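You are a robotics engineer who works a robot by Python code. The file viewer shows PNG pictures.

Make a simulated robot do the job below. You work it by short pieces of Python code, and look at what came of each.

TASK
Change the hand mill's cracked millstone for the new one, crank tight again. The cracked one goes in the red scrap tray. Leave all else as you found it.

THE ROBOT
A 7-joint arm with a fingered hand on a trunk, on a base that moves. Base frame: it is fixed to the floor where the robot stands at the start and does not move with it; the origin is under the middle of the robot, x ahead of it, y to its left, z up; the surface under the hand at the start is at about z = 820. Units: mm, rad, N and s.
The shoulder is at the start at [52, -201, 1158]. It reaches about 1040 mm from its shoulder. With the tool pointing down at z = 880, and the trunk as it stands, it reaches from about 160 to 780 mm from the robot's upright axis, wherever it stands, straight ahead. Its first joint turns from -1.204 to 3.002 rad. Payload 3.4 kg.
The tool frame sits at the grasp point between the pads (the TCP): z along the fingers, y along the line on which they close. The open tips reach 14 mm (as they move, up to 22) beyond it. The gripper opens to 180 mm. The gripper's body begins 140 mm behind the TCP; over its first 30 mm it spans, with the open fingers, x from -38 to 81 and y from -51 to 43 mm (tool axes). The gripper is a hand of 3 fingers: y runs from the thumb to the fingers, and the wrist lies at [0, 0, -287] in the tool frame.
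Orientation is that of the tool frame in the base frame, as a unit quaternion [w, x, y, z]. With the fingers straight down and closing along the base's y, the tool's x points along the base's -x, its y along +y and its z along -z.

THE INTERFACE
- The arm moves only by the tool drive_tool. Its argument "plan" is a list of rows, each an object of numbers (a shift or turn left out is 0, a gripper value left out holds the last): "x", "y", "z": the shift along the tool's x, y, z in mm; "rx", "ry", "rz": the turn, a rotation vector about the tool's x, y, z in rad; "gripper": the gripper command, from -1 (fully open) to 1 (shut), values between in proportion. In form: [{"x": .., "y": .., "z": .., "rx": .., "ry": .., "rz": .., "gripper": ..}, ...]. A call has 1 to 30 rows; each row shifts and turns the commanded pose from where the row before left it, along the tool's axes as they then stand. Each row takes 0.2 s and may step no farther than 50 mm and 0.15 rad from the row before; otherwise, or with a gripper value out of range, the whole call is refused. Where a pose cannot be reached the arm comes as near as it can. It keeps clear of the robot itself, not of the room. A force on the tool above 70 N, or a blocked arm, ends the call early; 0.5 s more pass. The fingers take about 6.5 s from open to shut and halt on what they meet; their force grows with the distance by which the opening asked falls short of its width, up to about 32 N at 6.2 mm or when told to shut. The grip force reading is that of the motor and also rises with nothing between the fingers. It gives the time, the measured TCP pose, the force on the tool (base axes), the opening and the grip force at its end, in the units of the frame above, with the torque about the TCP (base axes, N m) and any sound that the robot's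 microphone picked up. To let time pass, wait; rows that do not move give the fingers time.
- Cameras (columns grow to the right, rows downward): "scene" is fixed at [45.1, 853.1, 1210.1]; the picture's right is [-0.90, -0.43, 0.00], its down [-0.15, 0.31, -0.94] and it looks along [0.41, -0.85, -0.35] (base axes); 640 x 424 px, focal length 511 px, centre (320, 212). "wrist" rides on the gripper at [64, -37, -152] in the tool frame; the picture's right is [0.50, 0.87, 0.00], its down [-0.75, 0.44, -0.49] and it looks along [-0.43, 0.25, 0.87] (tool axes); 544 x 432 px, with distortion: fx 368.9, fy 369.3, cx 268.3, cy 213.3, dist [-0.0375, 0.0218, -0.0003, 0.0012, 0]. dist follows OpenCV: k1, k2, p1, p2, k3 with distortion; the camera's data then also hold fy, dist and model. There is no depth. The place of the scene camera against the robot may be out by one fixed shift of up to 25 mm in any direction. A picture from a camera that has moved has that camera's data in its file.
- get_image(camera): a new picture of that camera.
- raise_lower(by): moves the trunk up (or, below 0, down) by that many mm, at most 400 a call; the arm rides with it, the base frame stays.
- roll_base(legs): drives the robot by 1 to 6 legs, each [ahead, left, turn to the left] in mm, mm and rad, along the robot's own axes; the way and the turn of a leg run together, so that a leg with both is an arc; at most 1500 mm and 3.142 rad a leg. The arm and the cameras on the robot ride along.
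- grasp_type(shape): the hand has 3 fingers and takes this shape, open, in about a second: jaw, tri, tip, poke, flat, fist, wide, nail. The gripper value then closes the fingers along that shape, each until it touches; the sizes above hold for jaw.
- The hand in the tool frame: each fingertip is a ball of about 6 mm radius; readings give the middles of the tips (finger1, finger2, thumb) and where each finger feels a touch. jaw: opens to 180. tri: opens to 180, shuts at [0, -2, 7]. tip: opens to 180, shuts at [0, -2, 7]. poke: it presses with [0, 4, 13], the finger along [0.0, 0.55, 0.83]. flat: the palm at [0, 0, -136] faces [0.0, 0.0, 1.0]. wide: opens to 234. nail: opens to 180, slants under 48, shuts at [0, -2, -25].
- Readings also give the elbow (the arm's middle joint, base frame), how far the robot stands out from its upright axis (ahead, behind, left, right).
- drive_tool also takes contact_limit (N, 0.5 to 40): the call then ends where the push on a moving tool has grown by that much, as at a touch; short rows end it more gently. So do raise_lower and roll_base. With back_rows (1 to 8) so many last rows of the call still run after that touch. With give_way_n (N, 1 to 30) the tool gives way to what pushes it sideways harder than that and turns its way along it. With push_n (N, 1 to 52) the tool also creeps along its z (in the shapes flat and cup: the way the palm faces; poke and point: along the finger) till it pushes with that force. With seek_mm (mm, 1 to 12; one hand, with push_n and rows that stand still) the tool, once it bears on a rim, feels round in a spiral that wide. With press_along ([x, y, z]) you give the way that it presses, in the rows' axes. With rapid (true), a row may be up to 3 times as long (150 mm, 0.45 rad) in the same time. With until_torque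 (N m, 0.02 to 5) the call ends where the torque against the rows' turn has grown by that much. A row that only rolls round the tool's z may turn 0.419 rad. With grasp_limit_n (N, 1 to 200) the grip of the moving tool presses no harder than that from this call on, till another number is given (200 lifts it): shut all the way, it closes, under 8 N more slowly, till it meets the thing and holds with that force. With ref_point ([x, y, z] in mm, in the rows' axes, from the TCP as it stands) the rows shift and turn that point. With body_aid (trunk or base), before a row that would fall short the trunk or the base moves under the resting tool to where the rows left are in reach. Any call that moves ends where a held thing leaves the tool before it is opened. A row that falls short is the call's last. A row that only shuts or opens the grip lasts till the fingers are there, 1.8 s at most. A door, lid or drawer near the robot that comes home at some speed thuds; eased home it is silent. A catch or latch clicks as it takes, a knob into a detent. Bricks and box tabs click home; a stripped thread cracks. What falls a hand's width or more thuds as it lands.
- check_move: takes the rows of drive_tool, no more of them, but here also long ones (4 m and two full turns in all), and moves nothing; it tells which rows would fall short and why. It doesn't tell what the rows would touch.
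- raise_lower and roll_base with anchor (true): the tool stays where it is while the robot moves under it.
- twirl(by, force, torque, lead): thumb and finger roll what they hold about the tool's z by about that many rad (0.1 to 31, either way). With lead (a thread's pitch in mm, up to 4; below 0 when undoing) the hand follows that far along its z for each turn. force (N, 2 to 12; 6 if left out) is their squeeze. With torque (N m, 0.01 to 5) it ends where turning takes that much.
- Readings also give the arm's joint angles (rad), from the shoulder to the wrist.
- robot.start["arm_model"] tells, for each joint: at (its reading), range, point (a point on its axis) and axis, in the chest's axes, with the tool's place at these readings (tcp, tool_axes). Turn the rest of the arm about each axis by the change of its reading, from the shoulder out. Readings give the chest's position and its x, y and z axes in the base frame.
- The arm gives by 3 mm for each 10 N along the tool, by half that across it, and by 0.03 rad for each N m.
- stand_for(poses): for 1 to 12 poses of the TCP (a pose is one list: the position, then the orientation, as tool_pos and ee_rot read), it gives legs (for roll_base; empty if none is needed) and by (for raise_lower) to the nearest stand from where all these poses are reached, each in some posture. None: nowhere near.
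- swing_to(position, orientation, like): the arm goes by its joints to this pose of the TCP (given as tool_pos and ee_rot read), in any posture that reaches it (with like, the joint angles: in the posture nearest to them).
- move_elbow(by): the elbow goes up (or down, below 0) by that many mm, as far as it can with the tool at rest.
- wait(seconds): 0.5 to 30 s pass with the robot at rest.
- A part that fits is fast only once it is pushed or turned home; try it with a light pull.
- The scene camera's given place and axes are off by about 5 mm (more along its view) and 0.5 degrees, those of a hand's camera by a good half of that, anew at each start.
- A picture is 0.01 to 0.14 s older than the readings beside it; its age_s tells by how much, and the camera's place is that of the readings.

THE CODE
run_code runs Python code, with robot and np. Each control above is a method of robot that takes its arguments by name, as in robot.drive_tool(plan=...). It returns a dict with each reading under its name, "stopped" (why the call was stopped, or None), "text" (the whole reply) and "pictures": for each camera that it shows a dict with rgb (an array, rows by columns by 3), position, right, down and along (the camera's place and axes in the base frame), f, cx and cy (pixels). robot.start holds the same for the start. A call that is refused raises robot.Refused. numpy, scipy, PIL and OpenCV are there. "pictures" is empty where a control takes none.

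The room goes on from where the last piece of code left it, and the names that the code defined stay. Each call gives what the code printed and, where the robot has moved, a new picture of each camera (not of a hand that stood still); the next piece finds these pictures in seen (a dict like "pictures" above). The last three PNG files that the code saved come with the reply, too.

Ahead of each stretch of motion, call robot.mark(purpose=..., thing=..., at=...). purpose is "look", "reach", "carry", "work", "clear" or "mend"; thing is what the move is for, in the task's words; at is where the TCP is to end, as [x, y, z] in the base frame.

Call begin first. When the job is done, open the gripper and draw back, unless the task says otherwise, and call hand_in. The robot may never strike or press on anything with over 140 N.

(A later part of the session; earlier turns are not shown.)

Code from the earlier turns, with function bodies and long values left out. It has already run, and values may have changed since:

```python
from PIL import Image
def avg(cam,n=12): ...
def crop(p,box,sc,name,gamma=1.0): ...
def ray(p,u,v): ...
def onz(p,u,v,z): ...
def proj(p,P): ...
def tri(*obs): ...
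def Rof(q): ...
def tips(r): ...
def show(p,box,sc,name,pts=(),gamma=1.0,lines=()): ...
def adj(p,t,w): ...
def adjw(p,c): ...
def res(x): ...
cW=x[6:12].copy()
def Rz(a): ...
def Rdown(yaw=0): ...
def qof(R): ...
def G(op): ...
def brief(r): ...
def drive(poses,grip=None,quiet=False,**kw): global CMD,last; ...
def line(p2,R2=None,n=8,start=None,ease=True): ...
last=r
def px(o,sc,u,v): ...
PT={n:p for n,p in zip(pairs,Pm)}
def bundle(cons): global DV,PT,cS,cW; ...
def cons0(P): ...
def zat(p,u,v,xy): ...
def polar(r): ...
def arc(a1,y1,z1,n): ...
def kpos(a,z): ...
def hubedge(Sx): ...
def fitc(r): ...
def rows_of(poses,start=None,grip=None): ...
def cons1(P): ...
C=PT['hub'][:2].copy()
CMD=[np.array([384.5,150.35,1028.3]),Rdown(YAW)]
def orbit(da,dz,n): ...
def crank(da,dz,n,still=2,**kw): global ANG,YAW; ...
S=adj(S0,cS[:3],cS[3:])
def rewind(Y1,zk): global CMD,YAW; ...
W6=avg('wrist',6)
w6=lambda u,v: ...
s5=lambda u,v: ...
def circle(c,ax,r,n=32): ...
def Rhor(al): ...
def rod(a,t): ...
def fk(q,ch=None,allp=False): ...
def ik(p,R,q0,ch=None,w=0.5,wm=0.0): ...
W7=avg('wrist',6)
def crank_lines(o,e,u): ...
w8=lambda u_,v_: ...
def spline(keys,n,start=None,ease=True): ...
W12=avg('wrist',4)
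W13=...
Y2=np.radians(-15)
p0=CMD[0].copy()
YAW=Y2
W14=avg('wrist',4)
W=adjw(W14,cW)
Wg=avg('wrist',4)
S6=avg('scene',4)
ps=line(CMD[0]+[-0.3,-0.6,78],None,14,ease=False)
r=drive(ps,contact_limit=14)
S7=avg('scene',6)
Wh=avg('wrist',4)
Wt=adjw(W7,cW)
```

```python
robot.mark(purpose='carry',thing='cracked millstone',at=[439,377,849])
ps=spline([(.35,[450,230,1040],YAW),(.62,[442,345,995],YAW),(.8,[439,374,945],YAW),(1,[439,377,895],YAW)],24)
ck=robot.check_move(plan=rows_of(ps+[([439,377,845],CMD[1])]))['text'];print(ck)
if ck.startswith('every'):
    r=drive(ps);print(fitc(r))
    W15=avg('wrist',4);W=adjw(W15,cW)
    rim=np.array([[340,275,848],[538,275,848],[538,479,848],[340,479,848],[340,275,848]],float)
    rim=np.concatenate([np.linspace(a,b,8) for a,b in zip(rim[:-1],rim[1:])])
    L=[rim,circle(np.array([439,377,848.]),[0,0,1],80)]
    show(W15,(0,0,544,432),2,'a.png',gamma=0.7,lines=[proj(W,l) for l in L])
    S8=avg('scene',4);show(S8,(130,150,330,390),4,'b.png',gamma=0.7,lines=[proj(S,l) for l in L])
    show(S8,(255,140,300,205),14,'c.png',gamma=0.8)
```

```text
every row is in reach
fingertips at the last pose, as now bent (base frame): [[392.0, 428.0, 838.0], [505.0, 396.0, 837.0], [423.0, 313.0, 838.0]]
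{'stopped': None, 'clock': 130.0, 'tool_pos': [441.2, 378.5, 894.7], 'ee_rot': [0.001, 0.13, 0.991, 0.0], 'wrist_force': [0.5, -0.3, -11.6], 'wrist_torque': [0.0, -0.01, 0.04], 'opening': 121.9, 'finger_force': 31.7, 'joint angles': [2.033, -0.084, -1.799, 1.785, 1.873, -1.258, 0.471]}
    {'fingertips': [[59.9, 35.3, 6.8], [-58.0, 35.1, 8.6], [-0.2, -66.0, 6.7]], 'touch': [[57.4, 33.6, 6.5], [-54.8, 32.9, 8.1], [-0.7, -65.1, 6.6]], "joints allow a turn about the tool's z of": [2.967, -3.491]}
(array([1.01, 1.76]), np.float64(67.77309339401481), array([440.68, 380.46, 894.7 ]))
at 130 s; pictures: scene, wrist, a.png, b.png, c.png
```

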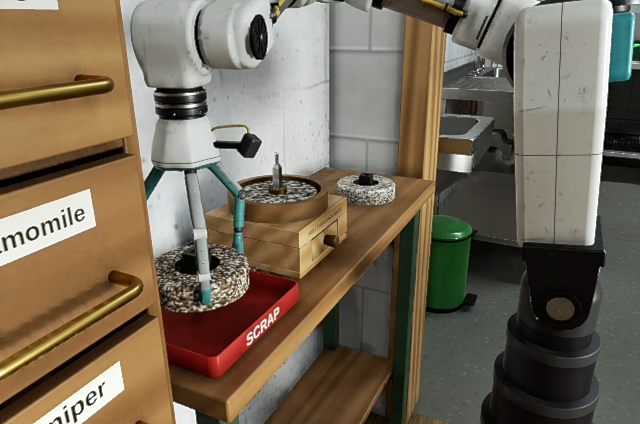

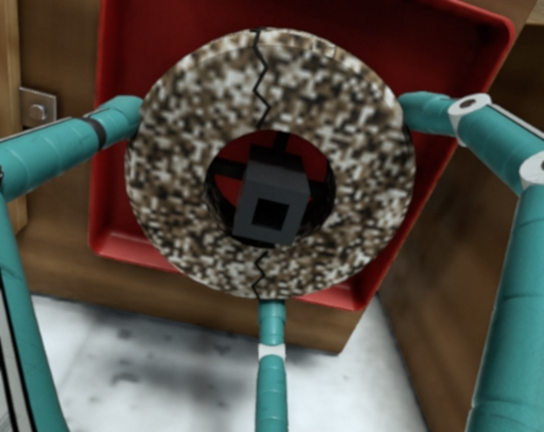

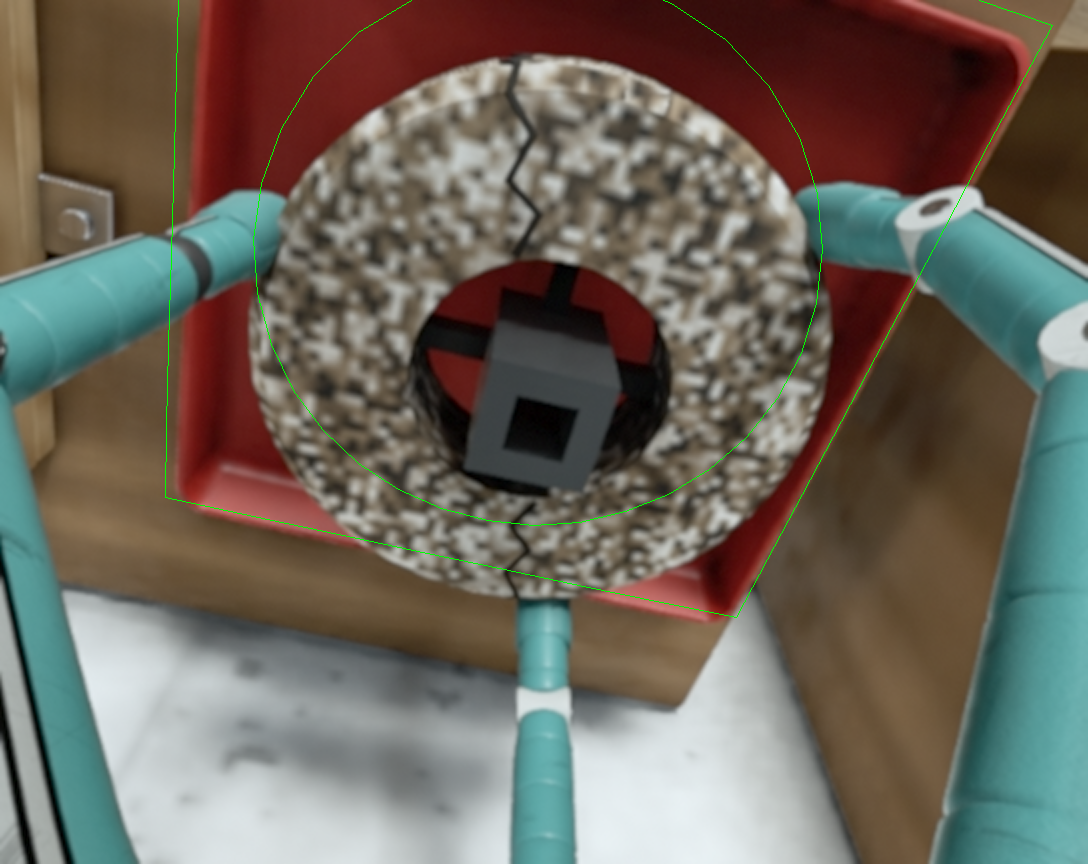

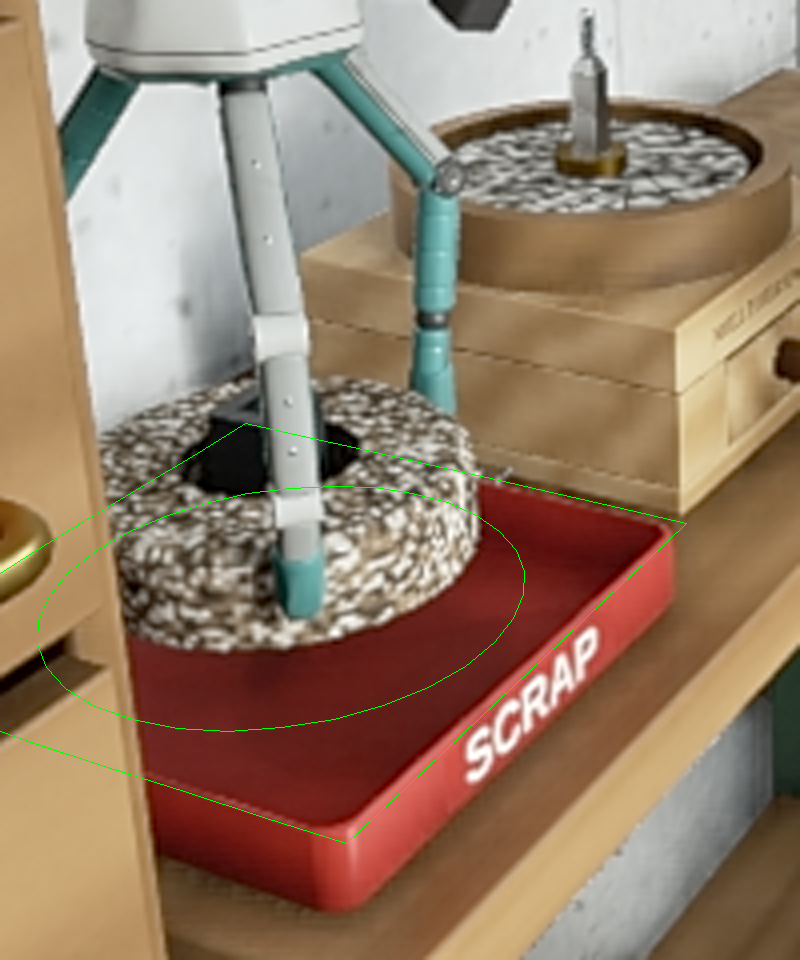

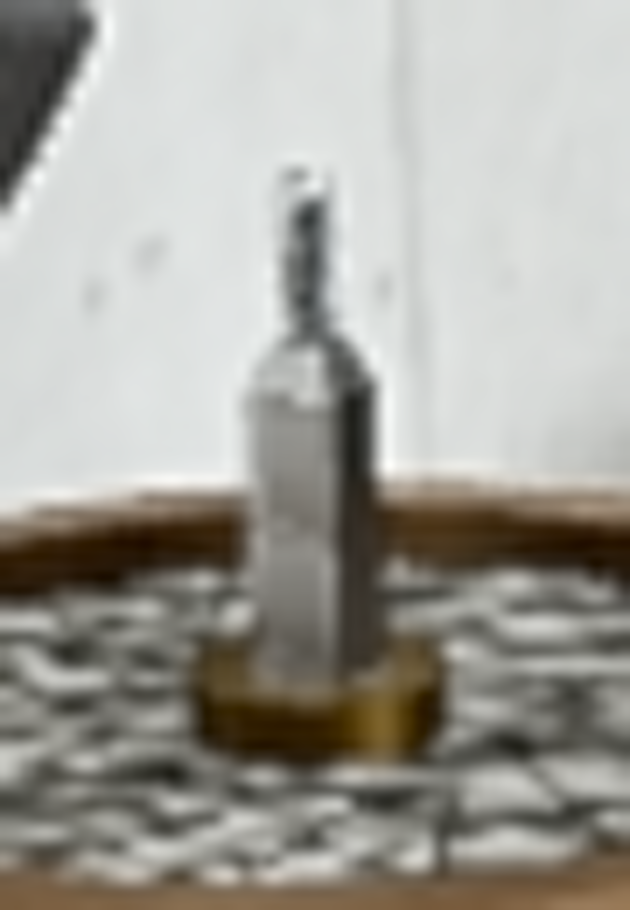

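```python
CMD[0]=np.array([440.5,378,895.])
r=drive(line([442,380,858],None,6),quiet=True)
r=drive([(np.array([442,380,z]),CMD[1]) for z in np.arange(855.5,837,-2.5)],contact_limit=9)
if r['stopped'] and r['wrist_force'][2]>-6:
    robot.mark(purpose='clear',thing='cracked millstone',at=[442,380,930])
    r=drive([tuple(CMD)],grip=G(148))
```

```text
{'stopped': "stopped in row 7: the force on the tool changed by as much as was asked; the commanded pose now lies on the row's line, as far along as the tool got", 'clock': 133.6, 'tool_pos': [442.1, 380.7, 849.4], 'ee_rot': [0.001, 0.13, 0.991, 0.001], 'wrist_force': [-0.2, 0.3, -8.3], 'wrist_torque': [0.05, 0.01, 0.0], 'opening': 121.9, 'finger_force': 32.0, 'joint angles': [1.955, -0.105, -1.862, 1.777, 1.789, -1.21, 0.492]}
    {'fingertips': [[59.9, 35.3, 6.8], [-58.0, 35.1, 8.6], [-0.2, -66.0, 6.7]], 'touch': [[58.1, 32.6, 7.9], [-55.5, 33.3, 8.0], [0.0, -65.1, 7.5]], "joints allow a turn about the tool's z of": [2.793, -3.491], 'stopped in row 7': "the force on the tool changed by as much as was asked; the commanded pose now lies on the row's line, as far along as the tool got"}
at 134 s; pictures: scene, wrist
```

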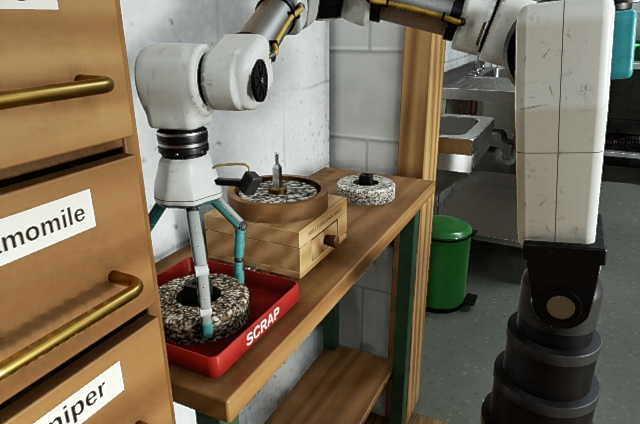

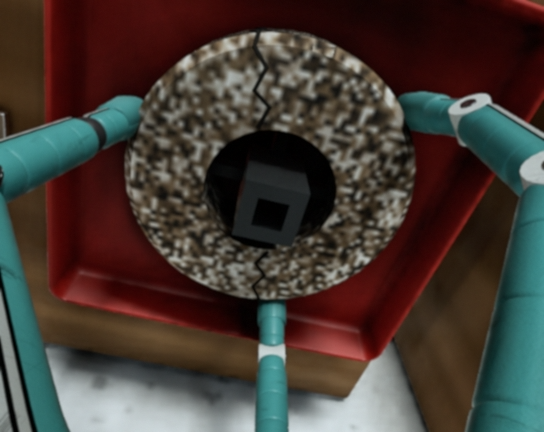

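```python
r=drive([(CMD[0]+[0,0,-2.4],CMD[1])],quiet=True);print(r['wrist_force'],r['tool_pos'])
robot.mark(purpose='clear',thing='cracked millstone',at=[442,380,930])
r=drive([tuple(CMD)],grip=G(148))
N=onz(S,240+884/7-.5,100+575/7-.5,853.5);print(N,onz(adjw(W12,cW),31,210,853.5))
N=np.array([425,-196.])
robot.mark(purpose='reach',thing='new millstone',at=[N[0],N[1],846])
ps=spline([(.17,[442,379,925],YAW),(.34,[442,315,1020],YAW),(.55,[440,130,1035],YAW),(.75,[432,-70,1025],YAW),(.88,[426,-180,975],YAW),(1,[*N,915],YAW)],30)
print(max(np.linalg.norm([r_.get(k,0) for k in 'xyz']) for r_ in rows_of(ps)))
ck=robot.check_move(plan=rows_of(ps))['text'];print(ck)
if ck.startswith('every'):
    r=drive(ps,grip=[G(148)]*8+[G(158)]*22)
    W16=avg('wrist',6);W=adjw(W16,cW);r16=r
    show(W16,(120,10,420,310),3.5,'a.png',gamma=0.55,lines=[proj(W,circle(np.r_[N,850],[0,0,1],65.5))])
```

```text
[-0.3, 0.7, -1.8] [442.2, 380.4, 849.1]
{'stopped': None, 'clock': 137.8, 'tool_pos': [442.8, 380.2, 848.8], 'ee_rot': [0.001, 0.13, 0.991, 0.0], 'wrist_force': [-0.3, 0.3, -1.3], 'wrist_torque': [0.03, -0.01, -0.01], 'opening': 149.2, 'finger_force': 0.0, 'joint angles': [1.951, -0.106, -1.862, 1.773, 1.787, -1.213, 0.492]}
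    {'mean force': [0.01, -0.02, -1.51], 'fingertips': [[69.7, 39.9, 7.3], [-69.6, 40.6, 8.2], [0.1, -80.5, 7.7]], "joints allow a turn about the tool's z of": [2.793, -3.491]}
[ 417.43 -195.57  853.5 ] [ 433.62 -169.88  853.5 ]
41.85980469283393
every row is in reach
fingertips at the last pose, as now bent (base frame): [[366.0, -139.0, 910.0], [500.0, -176.0, 909.0], [402.0, -273.0, 910.0]]
{'stopped': None, 'clock': 144.4, 'tool_pos': [422.8, -196.5, 917.7], 'ee_rot': [-0.003, 0.131, 0.991, -0.002], 'wrist_force': [0.2, 0.4, 0.1], 'wrist_torque': [-0.01, 0.01, 0.0], 'opening': 159.2, 'finger_force': 0.1, 'joint angles': [2.039, 1.436, -1.801, 2.37, 1.696, -1.635, -0.377]}
    {'fingertips': [[74.0, 43.3, 7.2], [-74.3, 42.9, 7.4], [0.0, -85.3, 7.6]], "joints allow a turn about the tool's z of": [3.316, -2.618]}
at 144 s; pictures: scene, wrist, a.png
```

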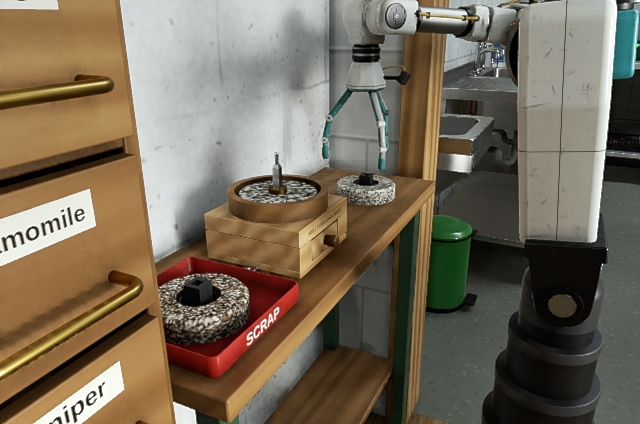

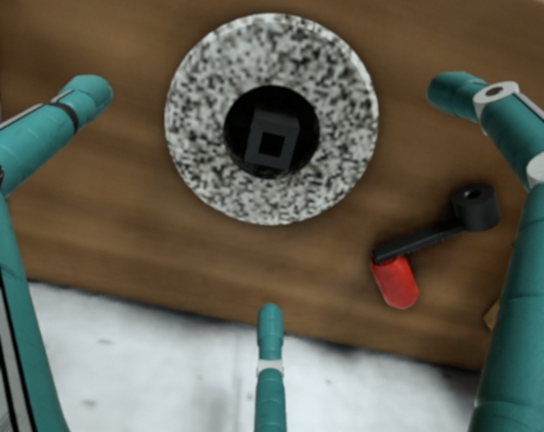

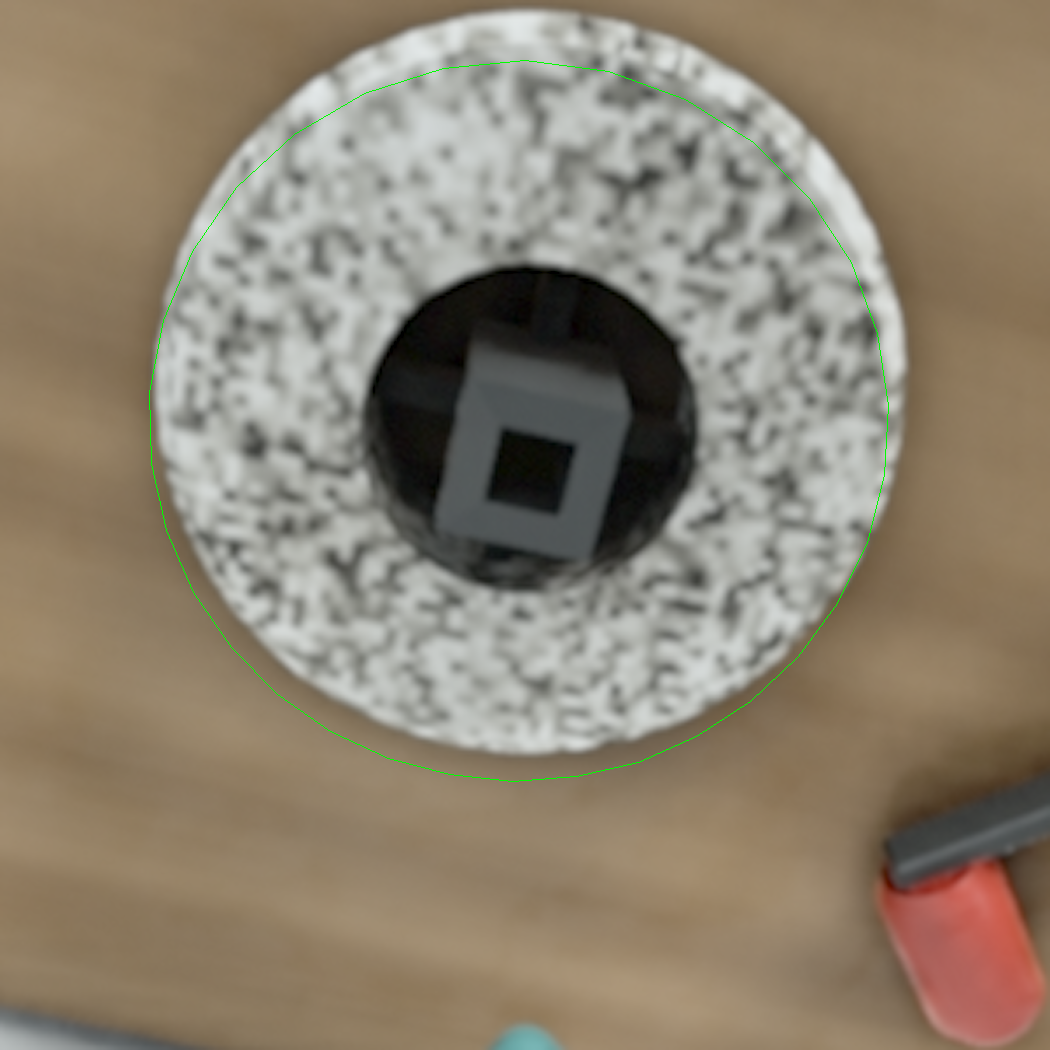

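```python
def sq(p,uvs,z):
    P=np.array([onz(p,*uv,z) for uv in uvs]);c=P.mean(0);d=np.roll(P,-1,0)-P
    an=np.arctan2(d[:,1],d[:,0]);a=np.angle(np.exp(4j*an).mean())/4
    return c,np.degrees(a),np.linalg.norm(d,axis=1)
f16=lambda u_,v_:px((120,10),3.5,u_,v_)
A=sq(W,[f16(*q) for q in[(460,384),(631,411),(587,563),(435,532)]],871);print(A)
B=sq(W,[f16(*q) for q in[(502,429),(576,443),(558,516),(486,499)]],871);print(B)
print('old',sq(adjw(W6,cW),[w6(*q) for q in[(535,459),(691,568),(572,733),(414,635)]],974.5))
print('eye',onz(W,*f16(531,427),853.5))
N=(A[0][:2]+B[0][:2])/2
CMD[0]=np.array(last['tool_pos'])*.7+CMD[0]*.3
robot.mark(purpose='reach',thing='new millstone',at=[N[0],N[1],846])
r=drive(line([*N,846],None,9),grip=G(148))
r=drive([tuple(CMD)]*3,grip=1,grasp_limit_n=200);print(fitc(r))
Wn=avg('wrist',6);rn=r
crop(Wn,(190,110,350,270),4,'a.png',0.5);a=np.array(Image.open('a.png'));crop(Wg,(190,110,350,270),4,'a.png',0.5);b=np.array(Image.open('a.png'));Image.fromarray(np.hstack([a,b])).save('a.png')
```

```text
(array([ 418.82, -195.85,  871.  ]), np.float64(3.588457435729244), array([27.23, 26.56, 25.86, 25.01]))
(array([ 418.33, -195.59,  871.  ]), np.float64(2.488740940077096), array([12.02, 12.6 , 12.15, 11.97]))
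old (array([458.17, 135.04, 974.5 ]), np.float64(-0.37862014640369424), array([26.78, 26.14, 27.26, 26.7 ]))
eye [ 416.13 -196.01  853.5 ]
{'stopped': None, 'clock': 147.3, 'tool_pos': [417.3, -195.9, 845.9], 'ee_rot': [-0.003, 0.131, 0.991, -0.002], 'wrist_force': [0.4, -0.4, 0.0], 'wrist_torque': [0.01, 0.0, 0.01], 'opening': 148.5, 'finger_force': 0.0, 'joint angles': [1.939, 1.45, -1.932, 2.389, 1.52, -1.489, -0.372]}
    {'fingertips': [[69.6, 39.7, 6.9], [-69.0, 40.0, 7.5], [0.2, -79.8, 8.6]], "joints allow a turn about the tool's z of": [3.316, -2.618]}
{'stopped': None, 'clock': 149.1, 'tool_pos': [417.8, -196.3, 845.9], 'ee_rot': [-0.002, 0.131, 0.991, -0.001], 'wrist_force': [-0.6, -2.3, 0.5], 'wrist_torque': [0.06, -0.06, 0.02], 'opening': 121.3, 'finger_force': 32.1, 'joint angles': [1.939, 1.45, -1.93, 2.389, 1.52, -1.489, -0.372]}
    {'mean force': [-0.34, -0.84, 0.05], 'fingertips': [[59.8, 35.1, 8.1], [-57.2, 33.9, 7.1], [-0.2, -66.9, 6.6]], 'touch': [[58.0, 33.9, 6.7], [-53.9, 33.0, 7.0], [-0.4, -65.0, 6.0]], "joints allow a turn about the tool's z of": [3.316, -2.618]}
(array([1.65, 0.66]), np.float64(67.58579056589721), array([ 416.38, -195.23,  845.9 ]))
at 149 s; pictures: scene, wrist, a.png
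```

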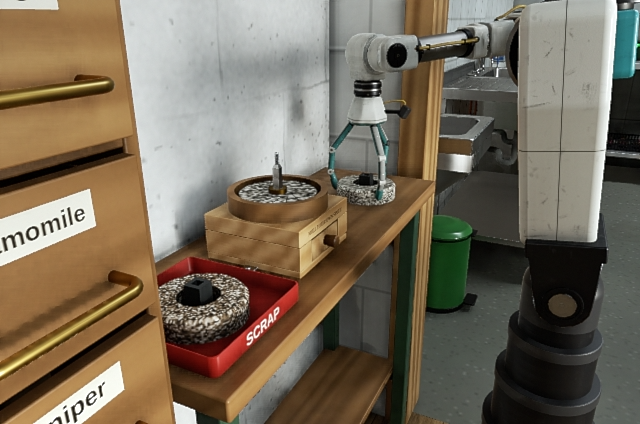

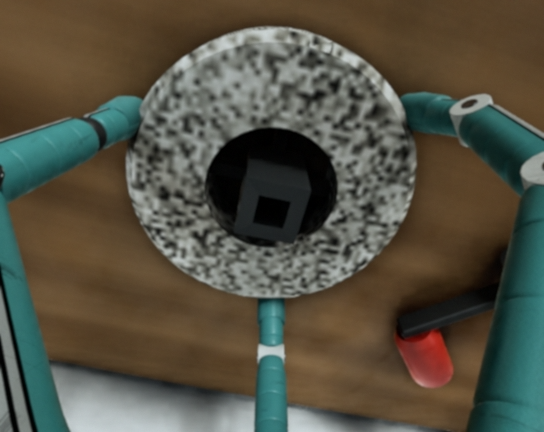

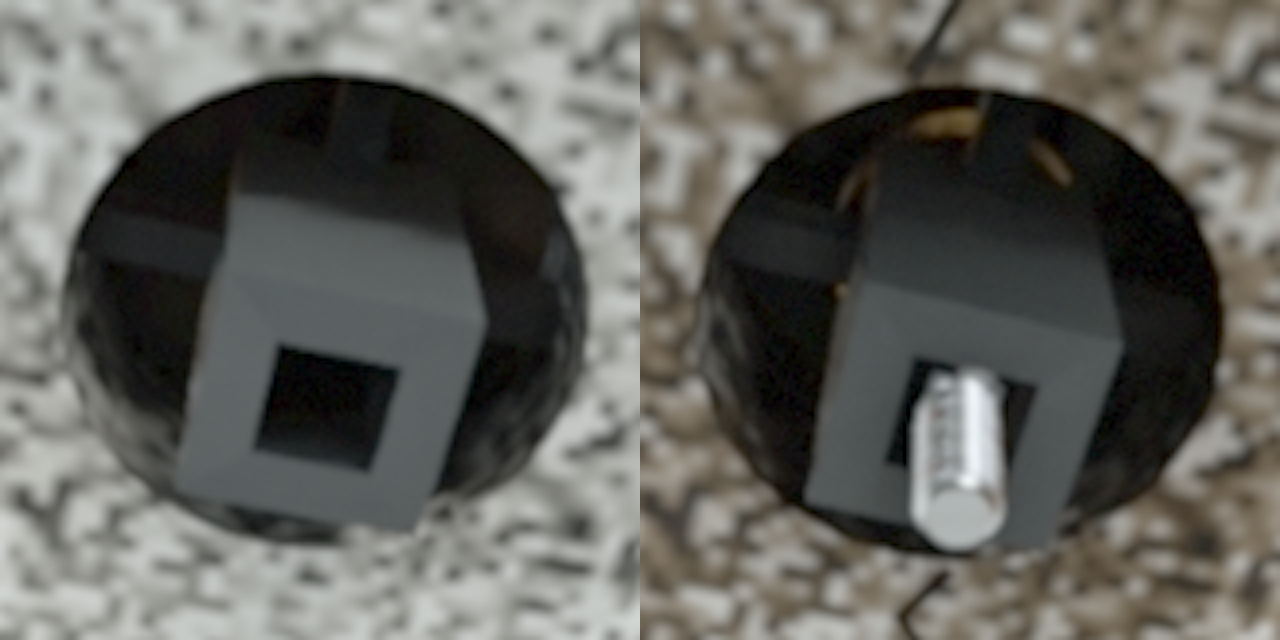

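```python
Y3=YAW-np.radians(3.8)
robot.mark(purpose='carry',thing='new millstone',at=[457,134.5,950])
p0=CMD[0].copy()
r=drive(line(p0+[0,0,16],None,4))
if not r['stopped'] and 118<r['opening']<126 and r['wrist_force'][2]<-8:
    ps=spline([(.2,p0+[2,8,85],YAW),(.45,[435,-110,1020],YAW),(.7,[450,30,1046],Y3),(1,[457.5,134.5,1038],Y3)],28)
    ck=robot.check_move(plan=rows_of(ps))['text'];print(ck)
    if ck.startswith('every'):
        r=drive(ps);print(fitc(r))
Wn2=avg('wrist',6);rn2=r
crop(Wn2,(190,110,350,270),4,'a.png',0.5);a=np.array(Image.open('a.png'));crop(Wh,(190,110,350,270),4,'a.png',0.5);b=np.array(Image.open('a.png'));Image.fromarray(np.hstack([a,b])).save('a.png')
S9=avg('scene',6)
crop(S9,(225,95,330,200),6,'b.png',0.6);a=np.array(Image.open('b.png'));crop(S7,(225,95,330,200),6,'b.png',0.6);b=np.array(Image.open('b.png'));Image.fromarray(np.hstack([a,b])).save('b.png')
```

```text
{'stopped': None, 'clock': 150.7, 'tool_pos': [417.1, -195.9, 862.4], 'ee_rot': [-0.003, 0.131, 0.991, -0.002], 'wrist_force': [-0.1, -0.8, -10.5], 'wrist_torque': [-0.02, -0.03, 0.01], 'opening': 121.3, 'finger_force': 31.5, 'joint angles': [1.96, 1.452, -1.897, 2.396, 1.56, -1.525, -0.368]}
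    {'fingertips': [[59.8, 35.1, 8.1], [-57.2, 33.9, 7.1], [-0.2, -66.9, 6.6]], 'touch': [[57.8, 34.2, 7.6], [-53.9, 33.2, 7.2], [0.4, -64.0, 7.2]], "joints allow a turn about the tool's z of": [3.316, -2.618]}
every row is in reach
fingertips at the last pose, as now bent (base frame): [[414.0, 189.0, 1030.0], [524.0, 149.0, 1030.0], [437.0, 72.0, 1030.0]]
{'stopped': None, 'clock': 157.3, 'tool_pos': [459.6, 135.3, 1036.4], 'ee_rot': [-0.002, 0.164, 0.986, 0.0], 'wrist_force': [0.1, 0.4, -10.8], 'wrist_torque': [-0.03, -0.01, 0.01], 'opening': 121.5, 'finger_force': 32.3, 'joint angles': [2.203, 0.557, -1.651, 2.129, 2.058, -1.511, 0.3]}
    {'fingertips': [[59.8, 35.1, 8.1], [-57.2, 33.9, 7.1], [-0.2, -66.9, 6.6]], 'touch': [[57.9, 34.2, 7.5], [-54.3, 32.5, 6.9], [-0.3, -64.0, 7.4]], "joints allow a turn about the tool's z of": [3.316, -3.491]}
(array([1.65, 0.66]), np.float64(67.58579056589721), array([ 458.26,  136.46, 1036.41]))
at 157 s; pictures: scene, wrist, a.png, b.png
```

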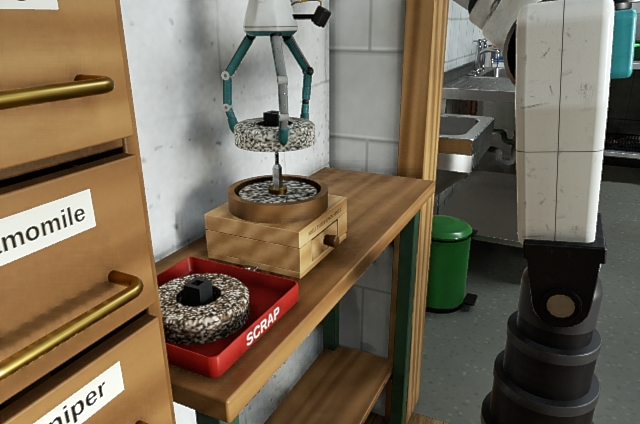

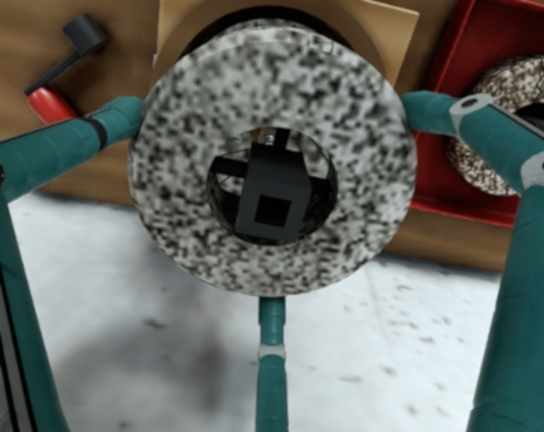

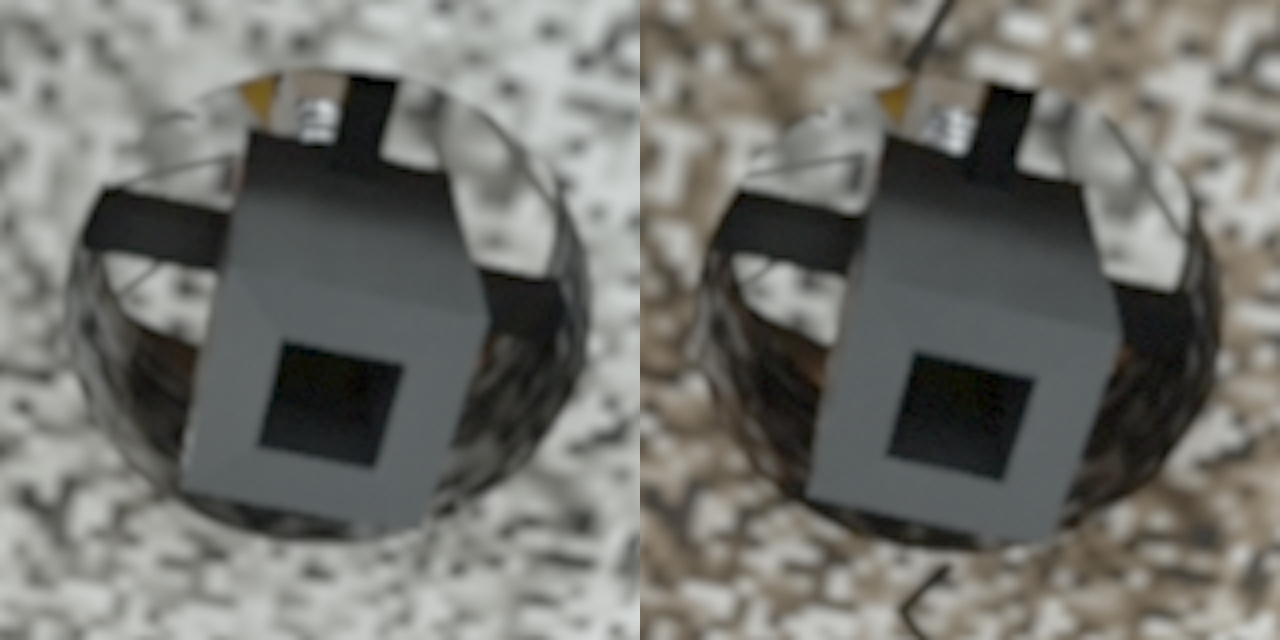

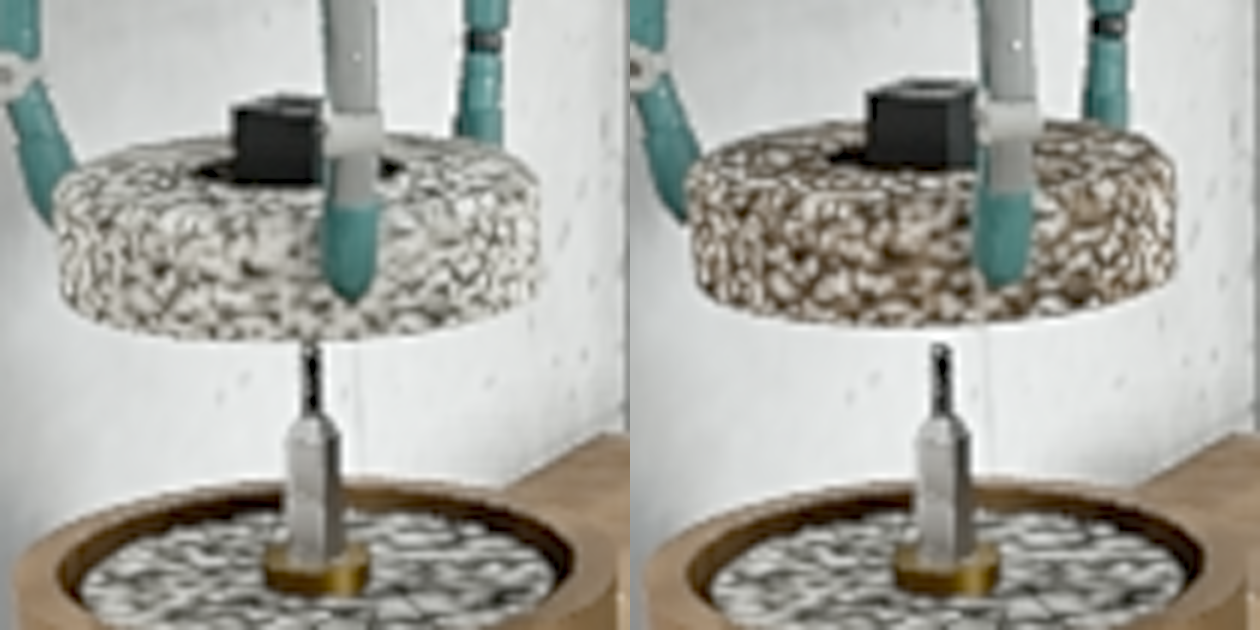

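```python
YAW=Y3
xy=CMD[0][:2]+[-1.2,-0.3]
ps=[(np.r_[xy,z],CMD[1]) for z in np.arange(1034,944,-4.)]
r=drive(ps,contact_limit=8)
S9=avg('scene',4);show(S9,(215,100,345,225),7,'b.png',gamma=0.6)
```

```text
{'stopped': "stopped in row 23: the force on the tool changed by as much as was asked; the commanded pose now lies on the row's line, as far along as the tool got", 'clock': 162.6, 'tool_pos': [458.2, 132.7, 951.8], 'ee_rot': [-0.002, 0.164, 0.986, 0.0], 'wrist_force': [1.6, -2.3, -9.2], 'wrist_torque': [-0.05, -0.02, 0.03], 'opening': 121.5, 'finger_force': 32.1, 'joint angles': [2.098, 0.56, -1.766, 2.222, 1.88, -1.391, 0.358]}
    {'fingertips': [[59.8, 35.1, 8.1], [-57.2, 33.9, 7.1], [-0.2, -66.9, 6.6]], 'touch': [[57.4, 34.1, 7.0], [-53.8, 32.4, 6.9], [0.4, -64.2, 6.8]], "joints allow a turn about the tool's z of": [3.316, -3.316], 'stopped in row 23': "the force on the tool changed by as much as was asked; the commanded pose now lies on the row's line, as far along as the tool got"}
at 163 s; pictures: scene, wrist, b.png
```

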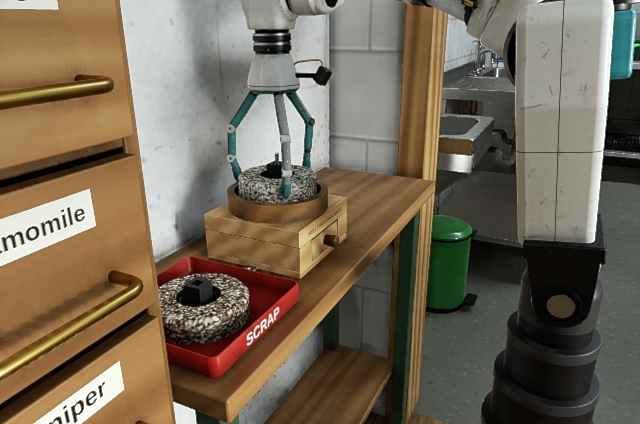

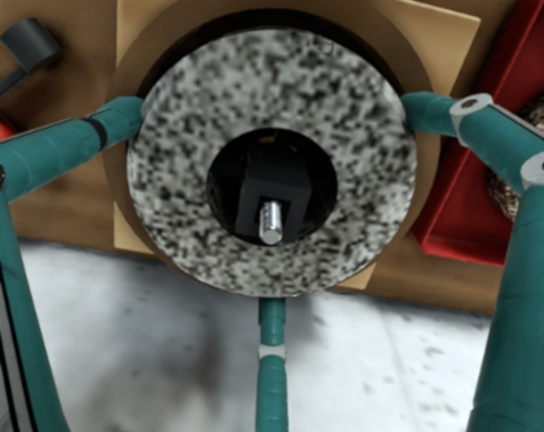

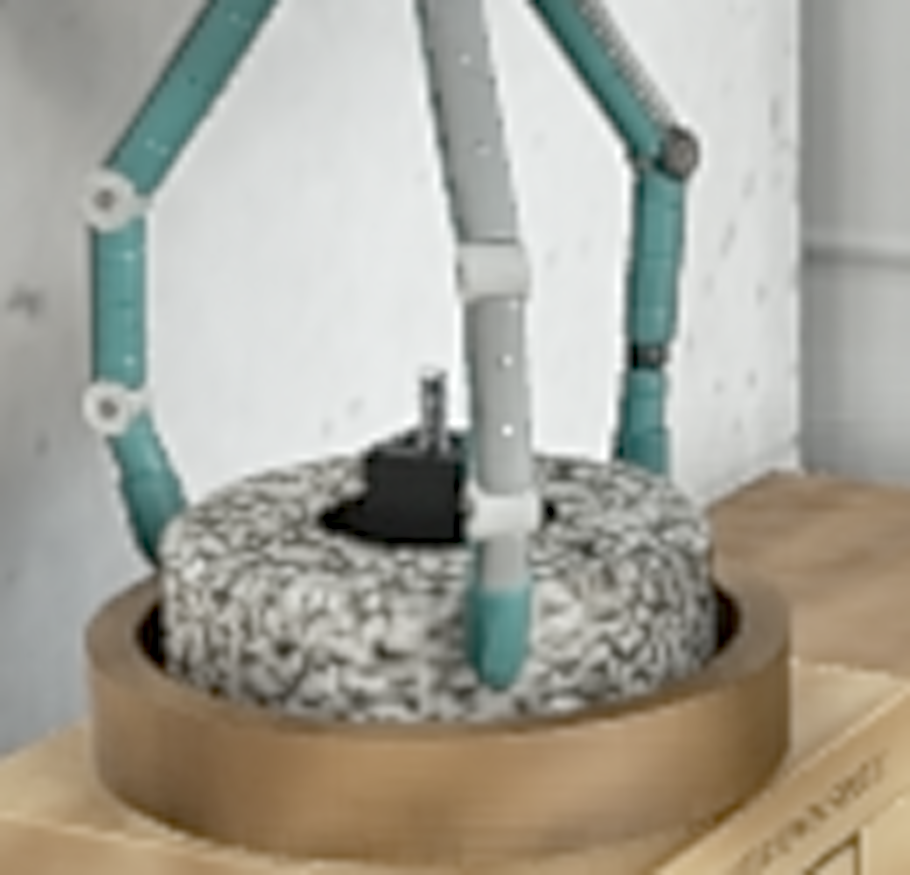

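```python
r=drive([(CMD[0]+[0,0,-2],CMD[1]),(CMD[0]+[0,0,-3.6],CMD[1])],quiet=True);print(r['wrist_force'],r['tool_pos'])
robot.mark(purpose='clear',thing='new millstone',at=[457,134,1020])
r=drive([tuple(CMD)],grip=G(148))
W17=avg('wrist',6);r17=r;S10=avg('scene',6)
W=adjw(W13,cW);w13=lambda u_,v_:onz(W,*px((140,60),4,u_,v_),838.5)
a,b,c_,d_=w13(583,390),w13(320,822),w13(531,362),w13(282,803);print(a,b,c_,d_)
e=(b+d_-a-c_);e/=np.linalg.norm(e);u=np.cross([0,0,1],e);print(np.degrees(np.arctan2(e[1],e[0])),(a-c_)@u,(b-d_)@u)
o=(a+c_)/2-11*e+3*u-[0,0,7];print(o)
show(W13,(140,60,400,310),4,'a.png',gamma=0.55,lines=[proj(W,l) for l in crank_lines(o,e,u)])
show(W16,(350,160,530,320),5,'b.png',gamma=0.55,lines=[proj(adjw(W16,cW),l) for l in crank_lines(o,e,u)])
show(W17,(0,0,544,432),2,'c.png',gamma=0.55,pts=proj(adjw(W17,cW),[PT[k] for k in('b1','b2','b3')]+[np.r_[C,992.3]]))
```

```text
[1.7, -2.8, -1.7] [458.1, 133.0, 951.4]
{'stopped': None, 'clock': 165.9, 'tool_pos': [455.7, 133.9, 950.9], 'ee_rot': [-0.002, 0.164, 0.986, 0.001], 'wrist_force': [0.1, -0.4, 0.4], 'wrist_torque': [-0.01, -0.05, 0.01], 'opening': 149.2, 'finger_force': 0.0, 'joint angles': [2.094, 0.564, -1.765, 2.224, 1.878, -1.391, 0.358]}
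    {'mean force': [0.73, -0.63, -2.05], 'fingertips': [[69.8, 41.5, 8.4], [-68.7, 40.7, 8.1], [-0.1, -80.5, 7.7]], "joints allow a turn about the tool's z of": [3.316, -3.316]}
[454.51 -36.54 838.5 ] [499.18 -87.63 838.5 ] [449.51 -40.85 838.5 ] [494.7  -91.03 838.5 ]
-48.4185725582208 6.602102670105233 5.602987672701484
[446.96 -28.48 831.5 ]
at 166 s; pictures: scene, wrist, a.png, b.png, c.png
```

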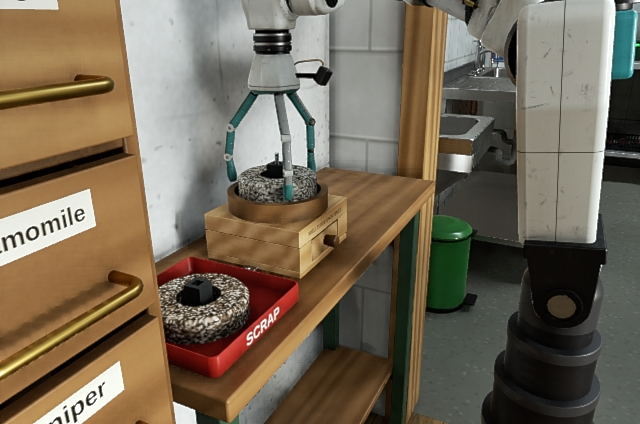

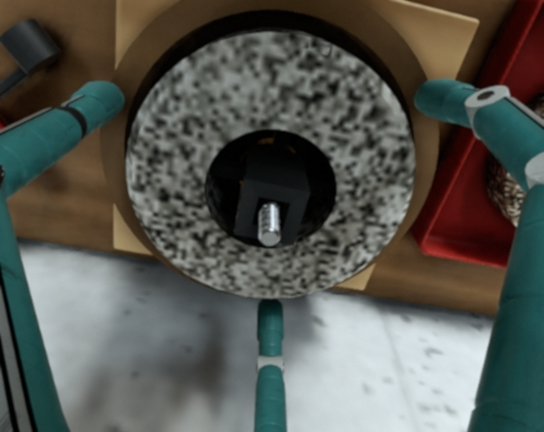

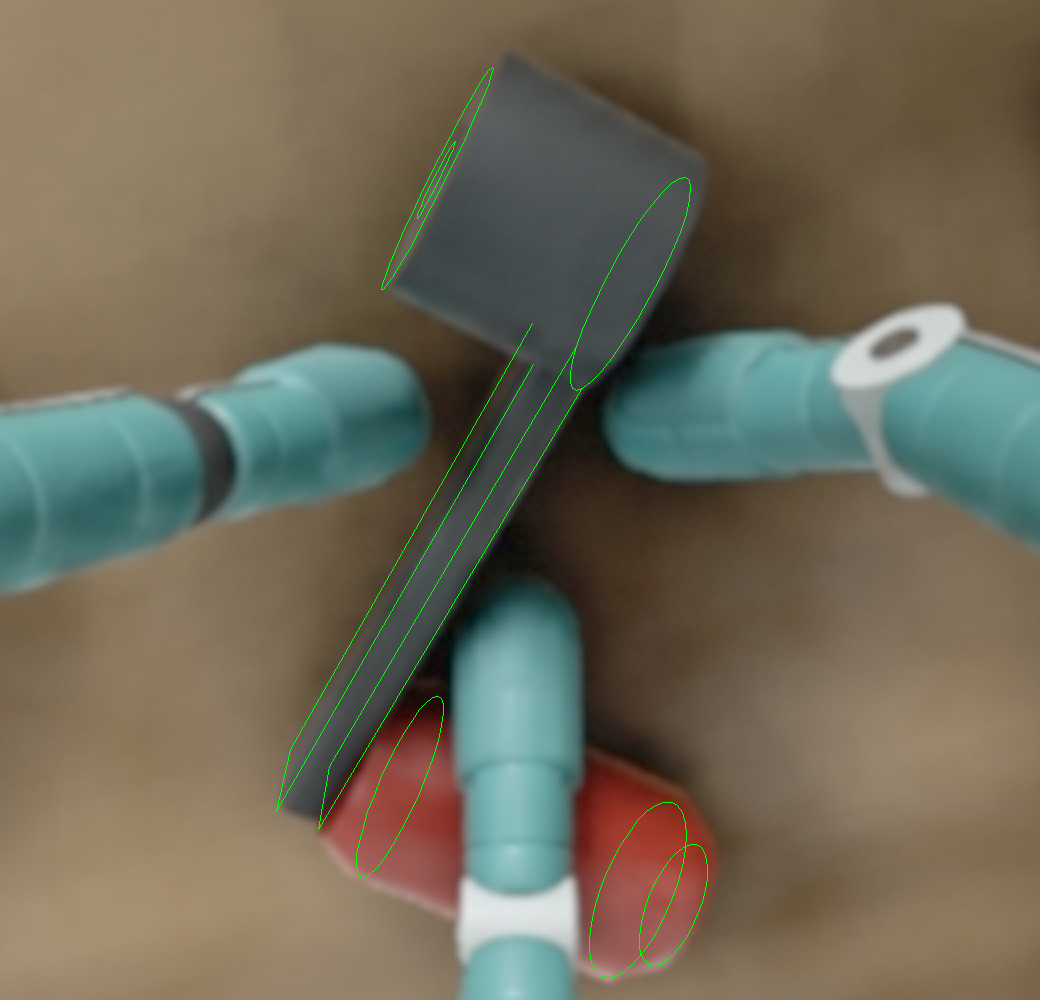

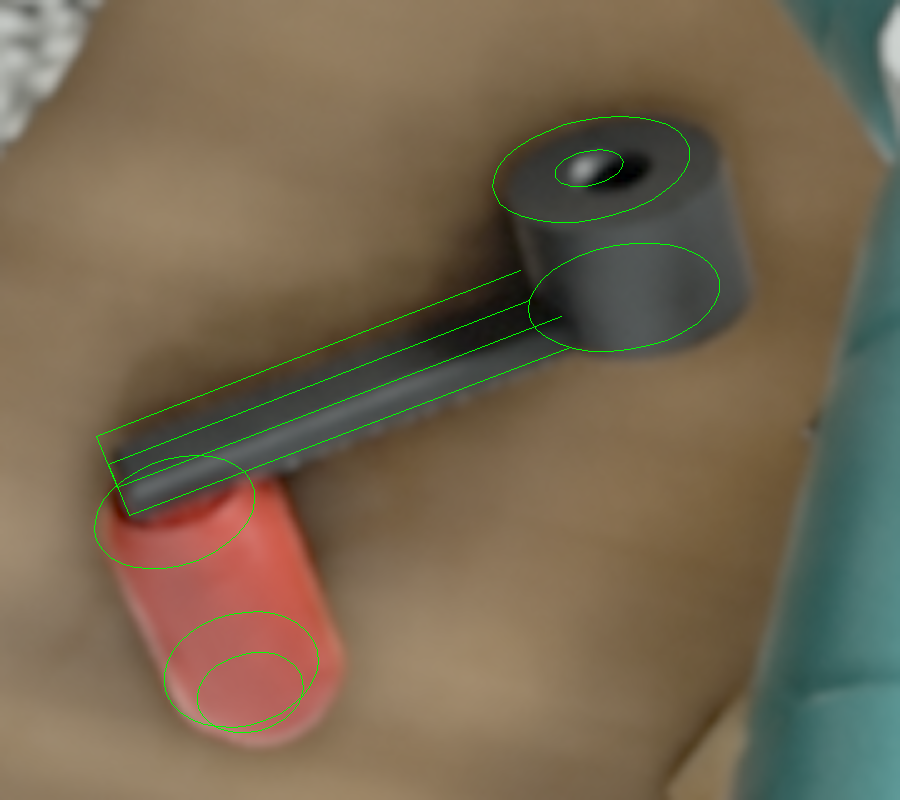

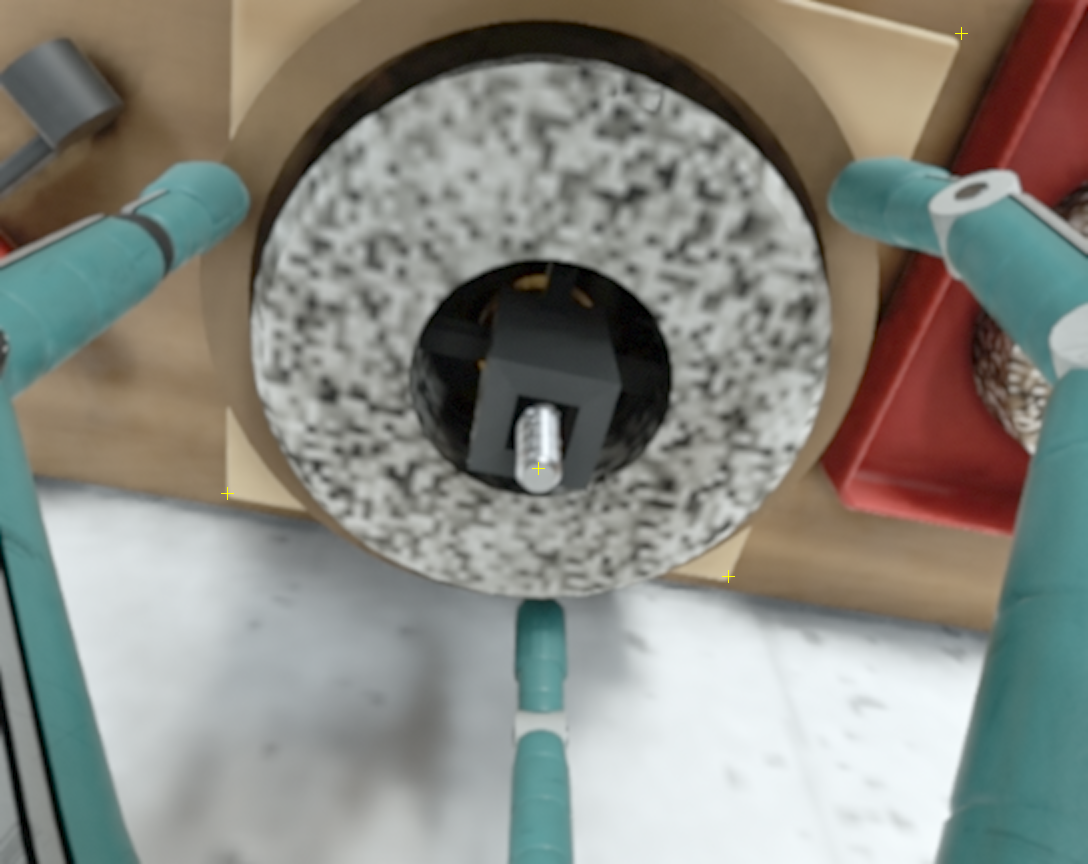

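```python
o=np.array([446.2,-27.4,831.5]);M=o+41*e-6.3*u;Y4=np.arctan2(e[1],e[0])+np.pi;print(M,Y4)
robot.mark(purpose='reach',thing='crank',at=[M[0],M[1],838.5])
CMD[0]=np.array([456.3,133.7,950.5]);p0=CMD[0].copy()
ps=spline([(.2,p0+[0,-2,62],YAW+.25),(.45,[464,50,1035],YAW+.25+(Y4-YAW-.25)*.36),(.68,[M[0],M[1]+8,995],YAW+.25+(Y4-YAW-.25)*.70),(1,[M[0],M[1],866],Y4)],30)
rw=rows_of(ps);print(max(abs(r_.get('rz',0)) for r_ in rw))
ck=robot.check_move(plan=rw)['text'];print(ck)
if ck.startswith('every'):
    r=drive(ps,grip=[G(148)]*6+[G(19)]*24);YAW=Y4
    W18=avg('wrist',6);W=adjw(W18,cW);r18=r
    show(W18,(140,20,400,280),4,'a.png',gamma=0.55,lines=[proj(W,l) for l in crank_lines(o,e,u)],pts=proj(W,tips(r)*[1,1,0]+[0,0,831.5]))
    print('tips in crank coords',(tips(r)-o)@np.c_[e,u])
```

```text
[468.7  -62.25 831.5 ] 2.2965291433330663
0.15935390744463765
every row is in reach
fingertips at the last pose, as now bent (base frame): [[484.0, -140.0, 856.0], [394.0, -36.0, 855.0], [529.0, -9.0, 856.0]]
Traceback (most recent call last):
  File "code49", line 9, in <module>
    r=drive(ps,grip=[G(148)]*6+[G(19)]*24);YAW=Y4
  File "code8", line 10, in drive
    r=robot.drive_tool(plan=rows_of(poses,grip=grip),**kw); last=r; LOG.append(r)
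Refused: row 12 steps farther than a row can; nothing moved
at 166 s; pictures: scene, wrist
```

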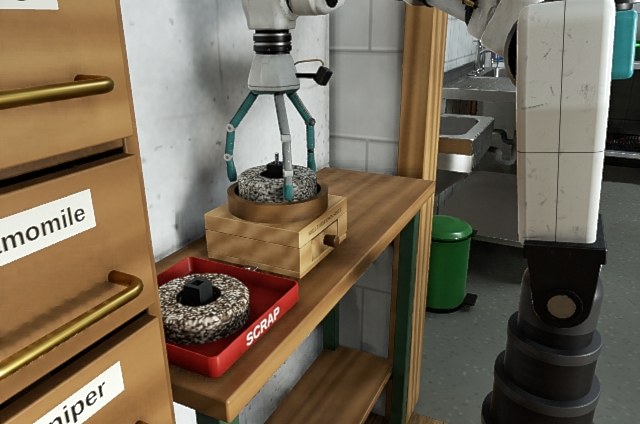

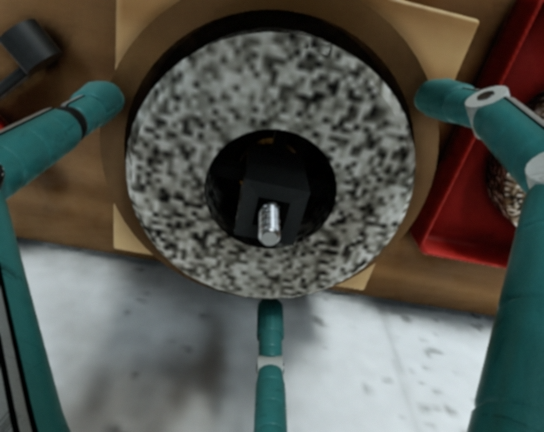

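```python
t=np.arange(1,31)/30;t=.6*t+.4*t*t*(3-2*t)
ps=[(p[0],Rdown(YAW+(Y4-YAW)*a_)) for p,a_ in zip(ps,t)]
r=drive(ps,grip=[G(148)]*6+[G(19)]*24);YAW=Y4
W18=avg('wrist',6);W=adjw(W18,cW);r18=r
show(W18,(140,20,400,280),4,'a.png',gamma=0.55,lines=[proj(W,l) for l in crank_lines(o,e,u)],pts=proj(W,tips(r)*[1,1,0]+[0,0,831.5]))
print('tips in crank coords',(tips(r)-o)@np.c_[e,u])
```

```text
{'stopped': None, 'clock': 172.4, 'tool_pos': [469.0, -61.8, 862.4], 'ee_rot': [0.001, 0.911, -0.413, -0.001], 'wrist_force': [-0.9, -0.2, -0.8], 'wrist_torque': [0.01, 0.05, -0.01], 'opening': 19.5, 'finger_force': 0.1, 'joint angles': [1.742, 1.077, -1.672, 2.33, 1.562, -1.525, -2.608]}
    {'fingertips': [[12.5, 6.8, 7.1], [-12.8, 9.3, 6.3], [-0.4, -15.8, 7.1]], "joints allow a turn about the tool's z of": [5.585, -0.349]}
tips in crank coords [[ 53.31 -12.67]
 [ 28.   -15.01]
 [ 40.55  10.01]]
at 172 s; pictures: scene, wrist, a.png
```

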